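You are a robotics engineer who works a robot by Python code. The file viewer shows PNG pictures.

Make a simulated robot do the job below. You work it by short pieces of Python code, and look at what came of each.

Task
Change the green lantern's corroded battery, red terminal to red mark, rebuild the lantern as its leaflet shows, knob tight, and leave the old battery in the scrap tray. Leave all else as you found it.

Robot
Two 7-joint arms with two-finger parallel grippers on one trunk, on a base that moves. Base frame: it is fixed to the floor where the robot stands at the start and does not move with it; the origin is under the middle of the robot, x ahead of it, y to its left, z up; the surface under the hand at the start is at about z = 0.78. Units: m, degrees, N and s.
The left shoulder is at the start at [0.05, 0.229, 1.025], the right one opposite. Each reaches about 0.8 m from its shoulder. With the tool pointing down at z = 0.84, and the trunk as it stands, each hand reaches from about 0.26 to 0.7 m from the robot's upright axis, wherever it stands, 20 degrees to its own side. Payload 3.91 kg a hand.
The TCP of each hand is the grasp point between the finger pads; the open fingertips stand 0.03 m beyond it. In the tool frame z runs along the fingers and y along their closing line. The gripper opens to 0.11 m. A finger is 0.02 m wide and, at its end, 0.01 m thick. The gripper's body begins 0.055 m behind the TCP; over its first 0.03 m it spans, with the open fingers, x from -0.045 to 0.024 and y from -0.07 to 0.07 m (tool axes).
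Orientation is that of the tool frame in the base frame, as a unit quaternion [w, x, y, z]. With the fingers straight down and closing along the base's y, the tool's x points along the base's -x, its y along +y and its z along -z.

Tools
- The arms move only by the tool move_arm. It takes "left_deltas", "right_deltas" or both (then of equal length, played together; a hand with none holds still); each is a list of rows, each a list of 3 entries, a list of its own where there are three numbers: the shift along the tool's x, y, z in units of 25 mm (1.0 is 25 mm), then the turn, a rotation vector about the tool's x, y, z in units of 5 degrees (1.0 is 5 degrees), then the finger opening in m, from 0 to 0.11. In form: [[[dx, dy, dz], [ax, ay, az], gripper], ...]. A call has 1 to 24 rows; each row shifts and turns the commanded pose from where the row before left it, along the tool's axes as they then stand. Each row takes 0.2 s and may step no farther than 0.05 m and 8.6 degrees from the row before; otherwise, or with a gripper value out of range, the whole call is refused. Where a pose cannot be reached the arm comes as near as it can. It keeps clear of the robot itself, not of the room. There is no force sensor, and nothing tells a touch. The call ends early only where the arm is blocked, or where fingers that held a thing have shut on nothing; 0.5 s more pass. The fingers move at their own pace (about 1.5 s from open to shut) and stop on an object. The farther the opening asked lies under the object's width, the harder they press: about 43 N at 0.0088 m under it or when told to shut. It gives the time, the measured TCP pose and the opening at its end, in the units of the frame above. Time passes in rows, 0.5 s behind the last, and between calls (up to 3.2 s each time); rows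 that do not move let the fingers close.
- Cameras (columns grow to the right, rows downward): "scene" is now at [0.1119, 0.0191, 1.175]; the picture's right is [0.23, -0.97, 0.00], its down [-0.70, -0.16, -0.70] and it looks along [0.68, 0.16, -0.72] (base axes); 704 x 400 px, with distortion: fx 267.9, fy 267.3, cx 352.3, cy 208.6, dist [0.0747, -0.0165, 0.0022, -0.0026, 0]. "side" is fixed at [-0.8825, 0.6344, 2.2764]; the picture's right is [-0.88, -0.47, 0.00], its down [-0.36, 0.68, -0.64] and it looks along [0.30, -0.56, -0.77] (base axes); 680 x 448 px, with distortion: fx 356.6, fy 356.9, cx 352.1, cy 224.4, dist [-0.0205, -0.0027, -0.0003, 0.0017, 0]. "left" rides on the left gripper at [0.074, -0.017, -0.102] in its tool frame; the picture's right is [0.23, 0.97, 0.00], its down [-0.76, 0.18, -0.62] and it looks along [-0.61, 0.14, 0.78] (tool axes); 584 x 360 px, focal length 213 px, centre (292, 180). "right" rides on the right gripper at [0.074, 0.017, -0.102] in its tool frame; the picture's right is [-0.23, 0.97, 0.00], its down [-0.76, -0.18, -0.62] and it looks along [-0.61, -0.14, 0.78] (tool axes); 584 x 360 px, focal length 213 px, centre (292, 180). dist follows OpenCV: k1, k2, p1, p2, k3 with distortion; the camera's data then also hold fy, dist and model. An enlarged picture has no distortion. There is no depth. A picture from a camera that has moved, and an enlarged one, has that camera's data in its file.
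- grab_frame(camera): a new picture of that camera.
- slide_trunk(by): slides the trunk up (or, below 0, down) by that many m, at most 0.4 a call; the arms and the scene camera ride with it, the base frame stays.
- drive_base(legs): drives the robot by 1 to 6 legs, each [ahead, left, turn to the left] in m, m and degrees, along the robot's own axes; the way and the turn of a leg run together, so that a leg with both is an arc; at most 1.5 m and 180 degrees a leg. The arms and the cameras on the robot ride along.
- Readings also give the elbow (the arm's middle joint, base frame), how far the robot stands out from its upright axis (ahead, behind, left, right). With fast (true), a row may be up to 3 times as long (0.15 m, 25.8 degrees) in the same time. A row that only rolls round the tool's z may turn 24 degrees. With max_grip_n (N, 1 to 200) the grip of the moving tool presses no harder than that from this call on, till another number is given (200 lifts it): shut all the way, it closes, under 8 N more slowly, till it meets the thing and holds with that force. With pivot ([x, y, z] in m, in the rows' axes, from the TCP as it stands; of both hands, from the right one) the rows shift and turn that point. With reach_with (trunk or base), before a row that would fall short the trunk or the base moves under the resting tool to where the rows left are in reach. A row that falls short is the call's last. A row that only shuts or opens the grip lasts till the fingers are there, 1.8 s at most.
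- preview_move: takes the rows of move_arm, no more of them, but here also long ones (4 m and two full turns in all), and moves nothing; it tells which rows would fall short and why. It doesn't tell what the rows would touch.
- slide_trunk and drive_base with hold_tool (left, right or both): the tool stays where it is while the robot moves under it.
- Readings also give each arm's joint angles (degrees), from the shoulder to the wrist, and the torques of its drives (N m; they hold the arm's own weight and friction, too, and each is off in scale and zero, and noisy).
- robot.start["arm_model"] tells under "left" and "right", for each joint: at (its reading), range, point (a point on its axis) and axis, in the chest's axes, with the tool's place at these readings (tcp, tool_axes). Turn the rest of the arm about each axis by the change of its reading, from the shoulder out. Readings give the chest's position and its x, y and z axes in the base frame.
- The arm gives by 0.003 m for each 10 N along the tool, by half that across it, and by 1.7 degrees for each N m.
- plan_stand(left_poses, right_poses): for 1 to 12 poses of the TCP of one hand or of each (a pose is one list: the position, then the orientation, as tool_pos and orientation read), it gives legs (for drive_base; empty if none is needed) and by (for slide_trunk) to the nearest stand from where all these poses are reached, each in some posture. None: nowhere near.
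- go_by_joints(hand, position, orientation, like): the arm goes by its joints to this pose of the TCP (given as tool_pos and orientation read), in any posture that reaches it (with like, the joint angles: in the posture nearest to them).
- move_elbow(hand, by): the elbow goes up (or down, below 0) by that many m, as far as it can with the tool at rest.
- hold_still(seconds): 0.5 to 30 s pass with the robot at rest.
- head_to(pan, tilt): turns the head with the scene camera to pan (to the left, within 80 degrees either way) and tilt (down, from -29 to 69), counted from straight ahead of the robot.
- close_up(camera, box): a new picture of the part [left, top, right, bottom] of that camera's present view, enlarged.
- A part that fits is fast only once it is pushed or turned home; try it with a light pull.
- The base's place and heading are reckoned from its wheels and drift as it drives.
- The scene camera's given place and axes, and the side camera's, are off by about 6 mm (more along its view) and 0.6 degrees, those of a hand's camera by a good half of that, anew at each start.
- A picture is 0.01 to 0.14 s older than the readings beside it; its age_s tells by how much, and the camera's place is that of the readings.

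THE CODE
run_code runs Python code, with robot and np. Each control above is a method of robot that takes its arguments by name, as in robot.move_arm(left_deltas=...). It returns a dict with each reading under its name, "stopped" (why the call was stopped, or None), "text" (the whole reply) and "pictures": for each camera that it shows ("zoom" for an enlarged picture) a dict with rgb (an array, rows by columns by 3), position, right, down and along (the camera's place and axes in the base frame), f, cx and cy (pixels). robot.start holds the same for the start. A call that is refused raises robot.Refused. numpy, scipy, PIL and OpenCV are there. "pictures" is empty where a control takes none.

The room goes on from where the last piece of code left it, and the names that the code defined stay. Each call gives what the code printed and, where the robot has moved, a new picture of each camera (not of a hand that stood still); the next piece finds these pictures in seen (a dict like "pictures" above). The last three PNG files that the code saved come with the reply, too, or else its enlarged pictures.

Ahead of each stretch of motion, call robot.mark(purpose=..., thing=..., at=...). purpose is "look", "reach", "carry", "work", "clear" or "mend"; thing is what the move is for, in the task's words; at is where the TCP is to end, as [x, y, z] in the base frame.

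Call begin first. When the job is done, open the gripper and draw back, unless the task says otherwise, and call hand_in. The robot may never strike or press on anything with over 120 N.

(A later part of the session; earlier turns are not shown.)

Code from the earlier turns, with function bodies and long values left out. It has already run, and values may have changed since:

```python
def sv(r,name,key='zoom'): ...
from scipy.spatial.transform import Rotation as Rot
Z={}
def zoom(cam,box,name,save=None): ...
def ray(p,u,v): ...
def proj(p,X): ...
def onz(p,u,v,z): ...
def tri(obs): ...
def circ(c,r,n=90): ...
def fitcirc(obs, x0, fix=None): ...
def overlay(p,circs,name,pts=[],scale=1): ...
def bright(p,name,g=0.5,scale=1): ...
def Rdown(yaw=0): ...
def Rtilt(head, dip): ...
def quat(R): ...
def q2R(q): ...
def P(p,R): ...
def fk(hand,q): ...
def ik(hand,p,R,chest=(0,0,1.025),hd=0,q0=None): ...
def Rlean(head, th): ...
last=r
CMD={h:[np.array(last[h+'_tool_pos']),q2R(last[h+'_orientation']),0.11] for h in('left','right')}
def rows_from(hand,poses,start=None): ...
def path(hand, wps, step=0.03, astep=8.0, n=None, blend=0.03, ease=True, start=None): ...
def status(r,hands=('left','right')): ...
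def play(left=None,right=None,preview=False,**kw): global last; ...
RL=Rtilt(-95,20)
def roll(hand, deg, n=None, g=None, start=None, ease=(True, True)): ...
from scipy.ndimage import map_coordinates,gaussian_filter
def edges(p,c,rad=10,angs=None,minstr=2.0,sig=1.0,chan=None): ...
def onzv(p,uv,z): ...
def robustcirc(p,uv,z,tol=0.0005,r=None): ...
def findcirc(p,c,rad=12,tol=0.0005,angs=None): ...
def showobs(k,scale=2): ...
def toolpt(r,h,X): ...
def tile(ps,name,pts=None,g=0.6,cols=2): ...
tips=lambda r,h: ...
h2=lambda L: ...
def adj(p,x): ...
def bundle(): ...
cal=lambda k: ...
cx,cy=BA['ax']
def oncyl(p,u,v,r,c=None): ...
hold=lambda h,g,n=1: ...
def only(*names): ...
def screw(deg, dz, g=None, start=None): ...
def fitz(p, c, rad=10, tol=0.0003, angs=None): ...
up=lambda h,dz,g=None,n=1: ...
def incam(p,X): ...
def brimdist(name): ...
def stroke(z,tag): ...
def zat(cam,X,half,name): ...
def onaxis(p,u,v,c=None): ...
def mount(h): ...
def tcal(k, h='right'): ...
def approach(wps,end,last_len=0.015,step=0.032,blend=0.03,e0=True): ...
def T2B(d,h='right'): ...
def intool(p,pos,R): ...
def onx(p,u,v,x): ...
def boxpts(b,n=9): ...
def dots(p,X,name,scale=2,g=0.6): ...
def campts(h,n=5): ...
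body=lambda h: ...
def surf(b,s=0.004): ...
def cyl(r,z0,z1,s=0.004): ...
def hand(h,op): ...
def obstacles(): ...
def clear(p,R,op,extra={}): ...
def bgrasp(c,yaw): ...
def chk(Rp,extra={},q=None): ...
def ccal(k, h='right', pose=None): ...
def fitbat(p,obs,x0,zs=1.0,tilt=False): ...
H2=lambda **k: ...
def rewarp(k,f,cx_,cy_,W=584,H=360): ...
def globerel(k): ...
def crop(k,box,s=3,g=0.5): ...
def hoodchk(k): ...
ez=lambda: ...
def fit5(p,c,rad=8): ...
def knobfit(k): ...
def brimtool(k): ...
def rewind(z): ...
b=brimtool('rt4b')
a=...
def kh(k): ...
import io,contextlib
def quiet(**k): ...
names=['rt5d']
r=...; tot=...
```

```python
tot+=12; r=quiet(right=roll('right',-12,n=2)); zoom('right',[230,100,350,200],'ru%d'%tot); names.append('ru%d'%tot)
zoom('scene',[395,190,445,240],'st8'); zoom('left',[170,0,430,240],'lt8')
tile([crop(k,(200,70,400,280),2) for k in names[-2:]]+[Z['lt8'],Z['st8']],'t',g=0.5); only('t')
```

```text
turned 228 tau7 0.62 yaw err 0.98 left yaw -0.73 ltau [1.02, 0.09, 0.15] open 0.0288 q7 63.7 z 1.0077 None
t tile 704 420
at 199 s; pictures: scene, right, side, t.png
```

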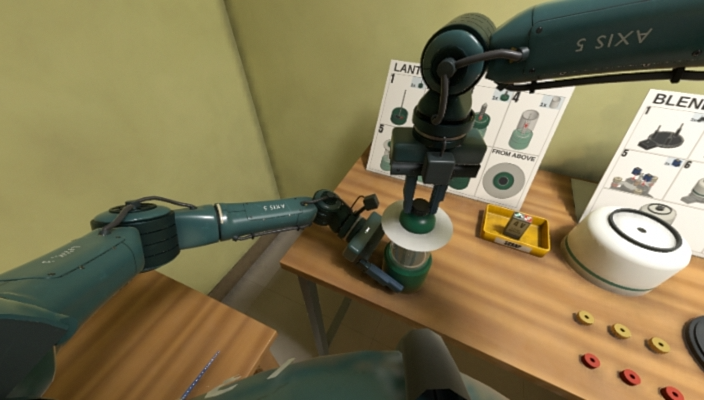

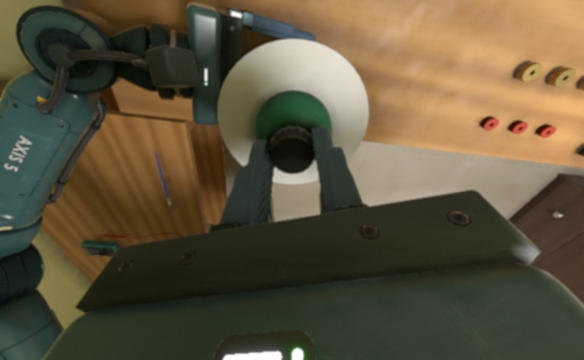

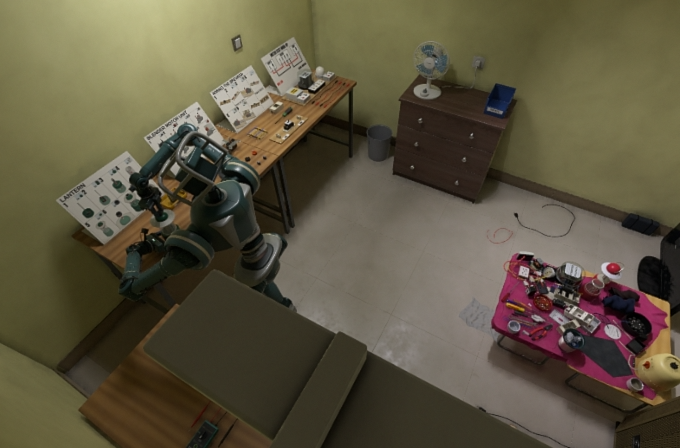

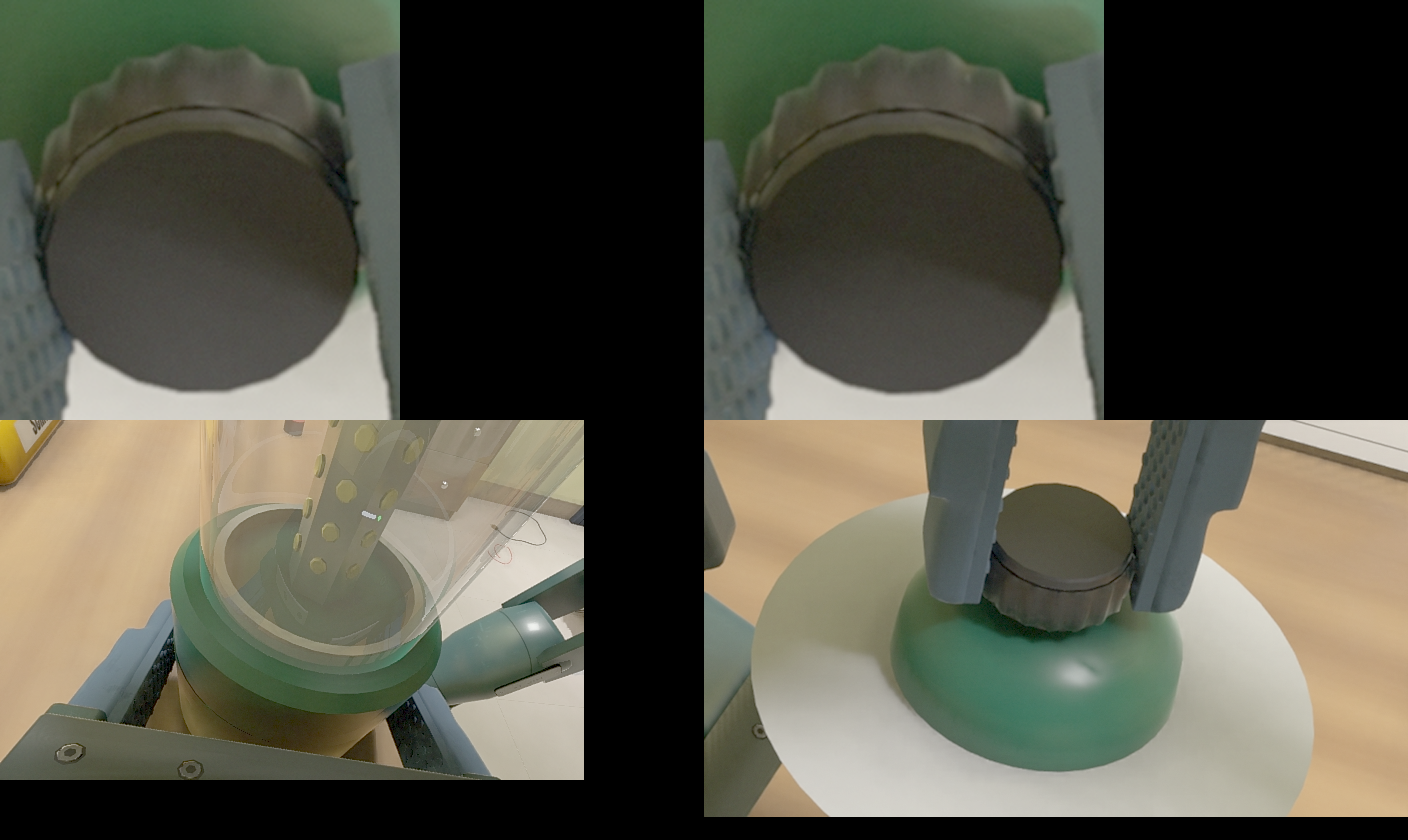

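```python
RE=np.array([0.46,-0.09,1.10]); LE=CMD['left'][0]-0.13*RL[:,2]+[0,0,0.04]
robot.mark(purpose="clear",thing="green lantern",at=RE.tolist())
A=hold('right',0.05); Rp=A+[(A[0][0]+[0,0,0.012],A[0][1],0.11),(A[0][0]+[0,0,0.035],A[0][1],0.11)]
Rp+=path('right',[(A[0][0]+[0,0,0.08],None,None),(RE,Rdown(-125),None)],start=Rp[-1],ease=(False,True),n=8)
B=hold('left',0.0)+hold('left',0.11,3); Lp=B+path('left',[(CMD['left'][0]-0.07*RL[:,2],None,None),(LE,None,None)],start=B[-1],n=7)
r=play(left=Lp,right=Rp,preview=True)
if 'every row' in r['text']: play(left=Lp,right=Rp)
zoom('scene',[365,190,475,300],'sE'); zoom('scene',[470,195,560,262],'sT'); zat('scene',[cx,cy,0.97],45,'sK'); zat('left',[cx,cy,0.84],130,'lE'); zat('side',[cx,cy,0.9],57,'dE')
print(fit5(cal('sK'),[0.4805,0.0785,0.9453,0.0589]))
for k in('s4','sE'): print(k,findcirc(cal(k),[cx,cy,0.9453,0.0589],10,0.0003)[:2],findcirc(cal(k),[cx,cy,0.9893,0.014],6,0.0002)[:2])
tile([Z[k] for k in('s4','sE','sT','sK','lE','dE')],'t',g=0.65); only('t')
```

```text
11 rows: every row is in reach
left pos [0.4909, 0.2162, 0.9027] err mm [-0.2  2.8  3.1] deg [ 0.1 -0.1  0.1] open 0.1097 
   q [62.7, 43.9, -77.3, 77.6, -35.4, 71.1, -94.8] tau [12.91, 1.0, 6.23, 1.26, 0.82, 0.11, -0.02]
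right pos [0.4595, -0.0897, 1.1039] err mm [-0.5  0.3  3.9] deg [0.1 0.1 0.2] open 0.1095 
   q [127.1, 47.2, -102.8, 114.9, -61.2, 93.3, 22.6] tau [10.08, -2.82, 3.69, -1.34, -0.08, 0.12, 0.07]
t 202.6 stopped None chest [0.0587, 0.0067, 1.1331]
(array([0.4812, 0.0777, 0.9445]), array([ 0.16, -0.16]), 110)
s4 (array([0.4803, 0.0784]), np.float64(0.05893947764042919)) (array([0.4799, 0.0785]), np.float64(0.01404851979928818))
sE (array([0.4806, 0.0778]), np.float64(0.05887589334388187)) (array([0.4799, 0.0785]), np.float64(0.014031010194940737))
t tile 704 449
at 203 s; pictures: scene, right, left, side, t.png
```

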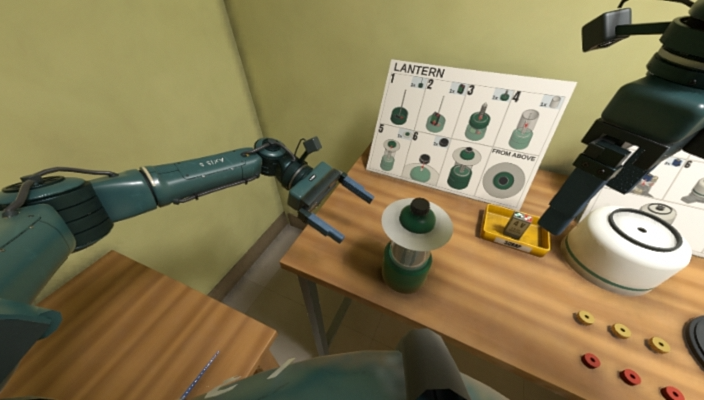

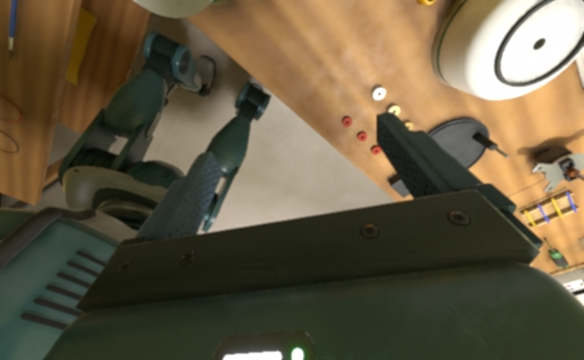

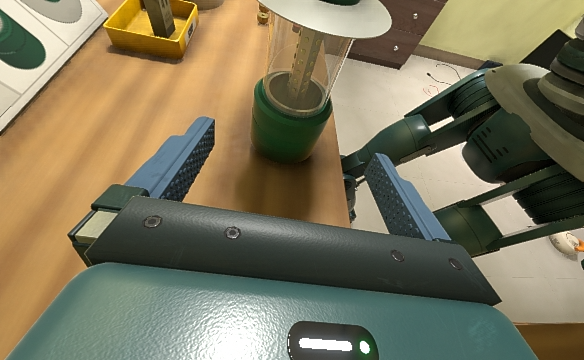

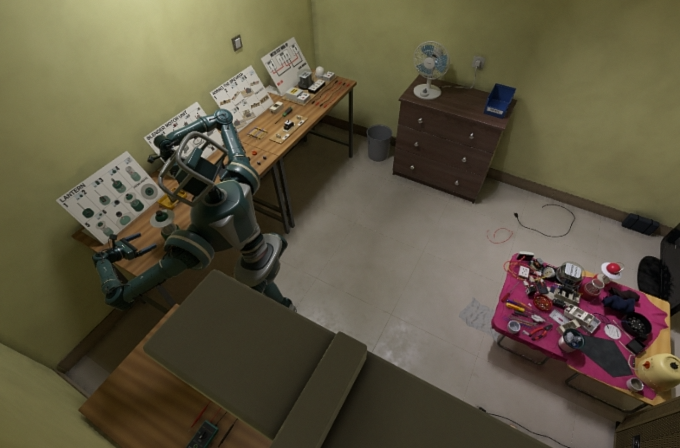

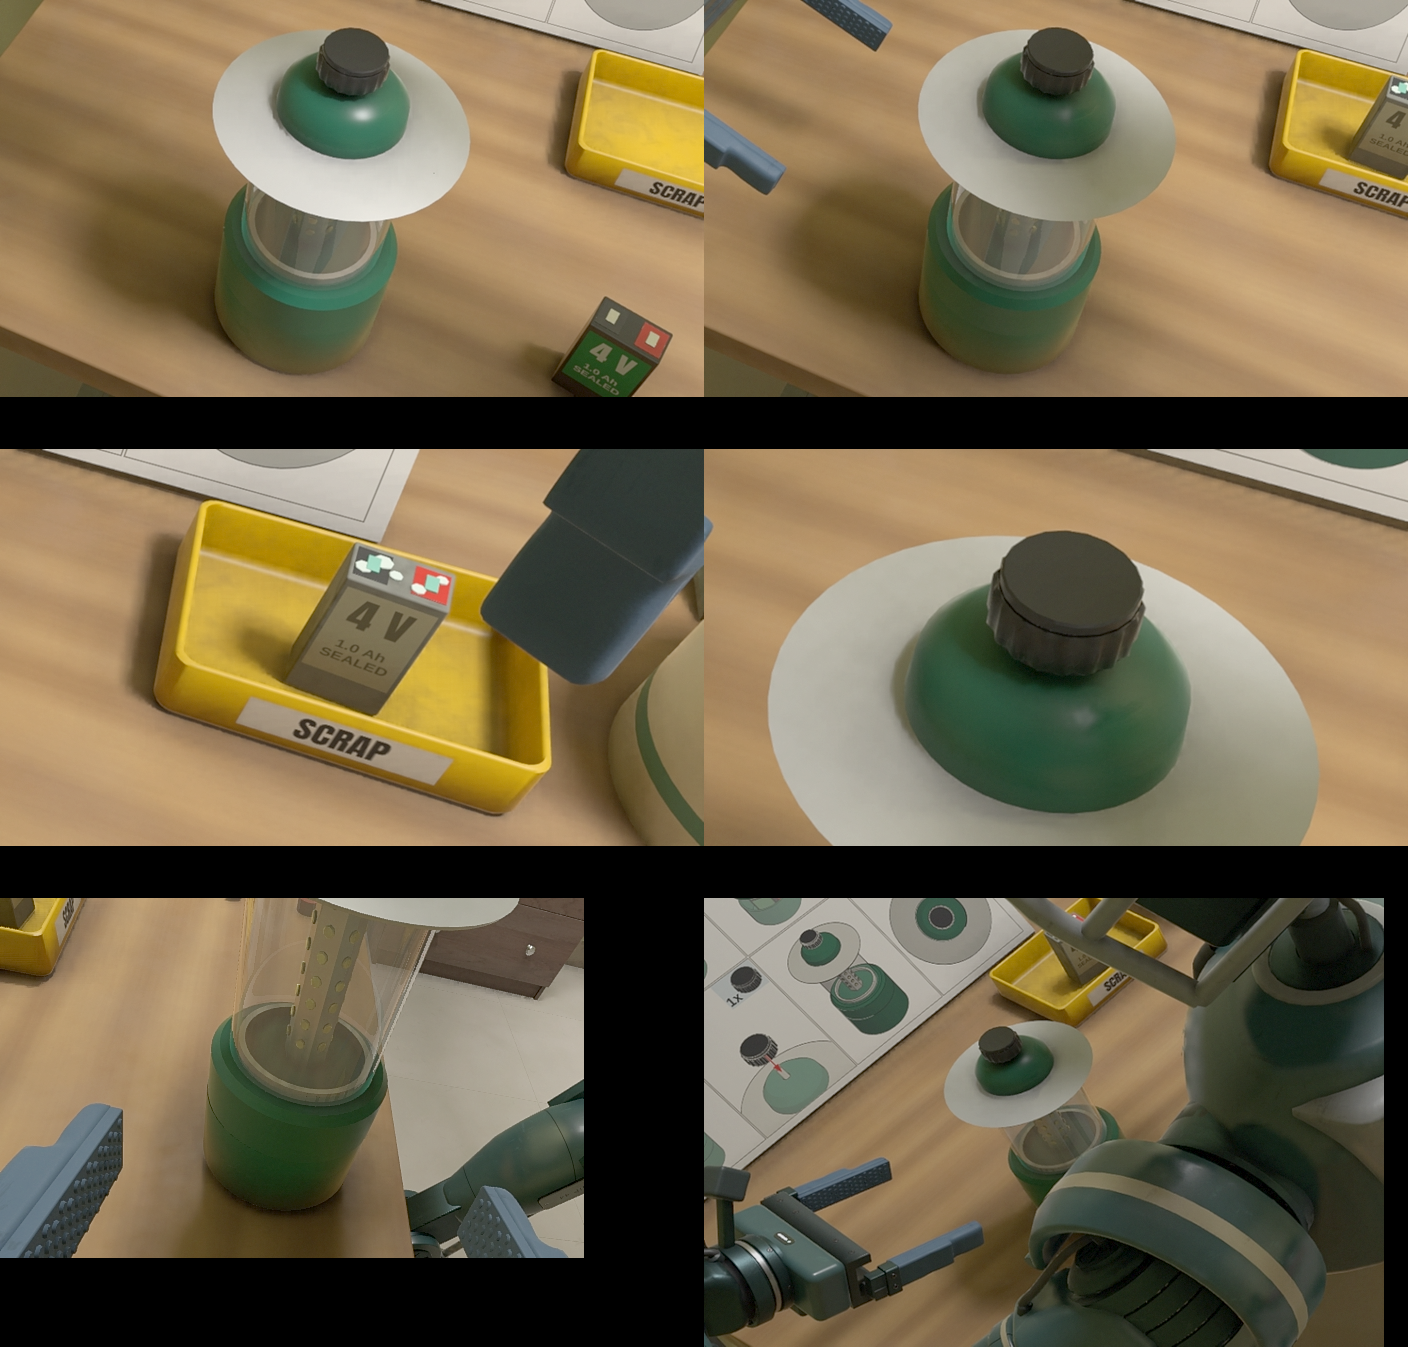

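Request:
hand_in()

```text
Handed in.
```

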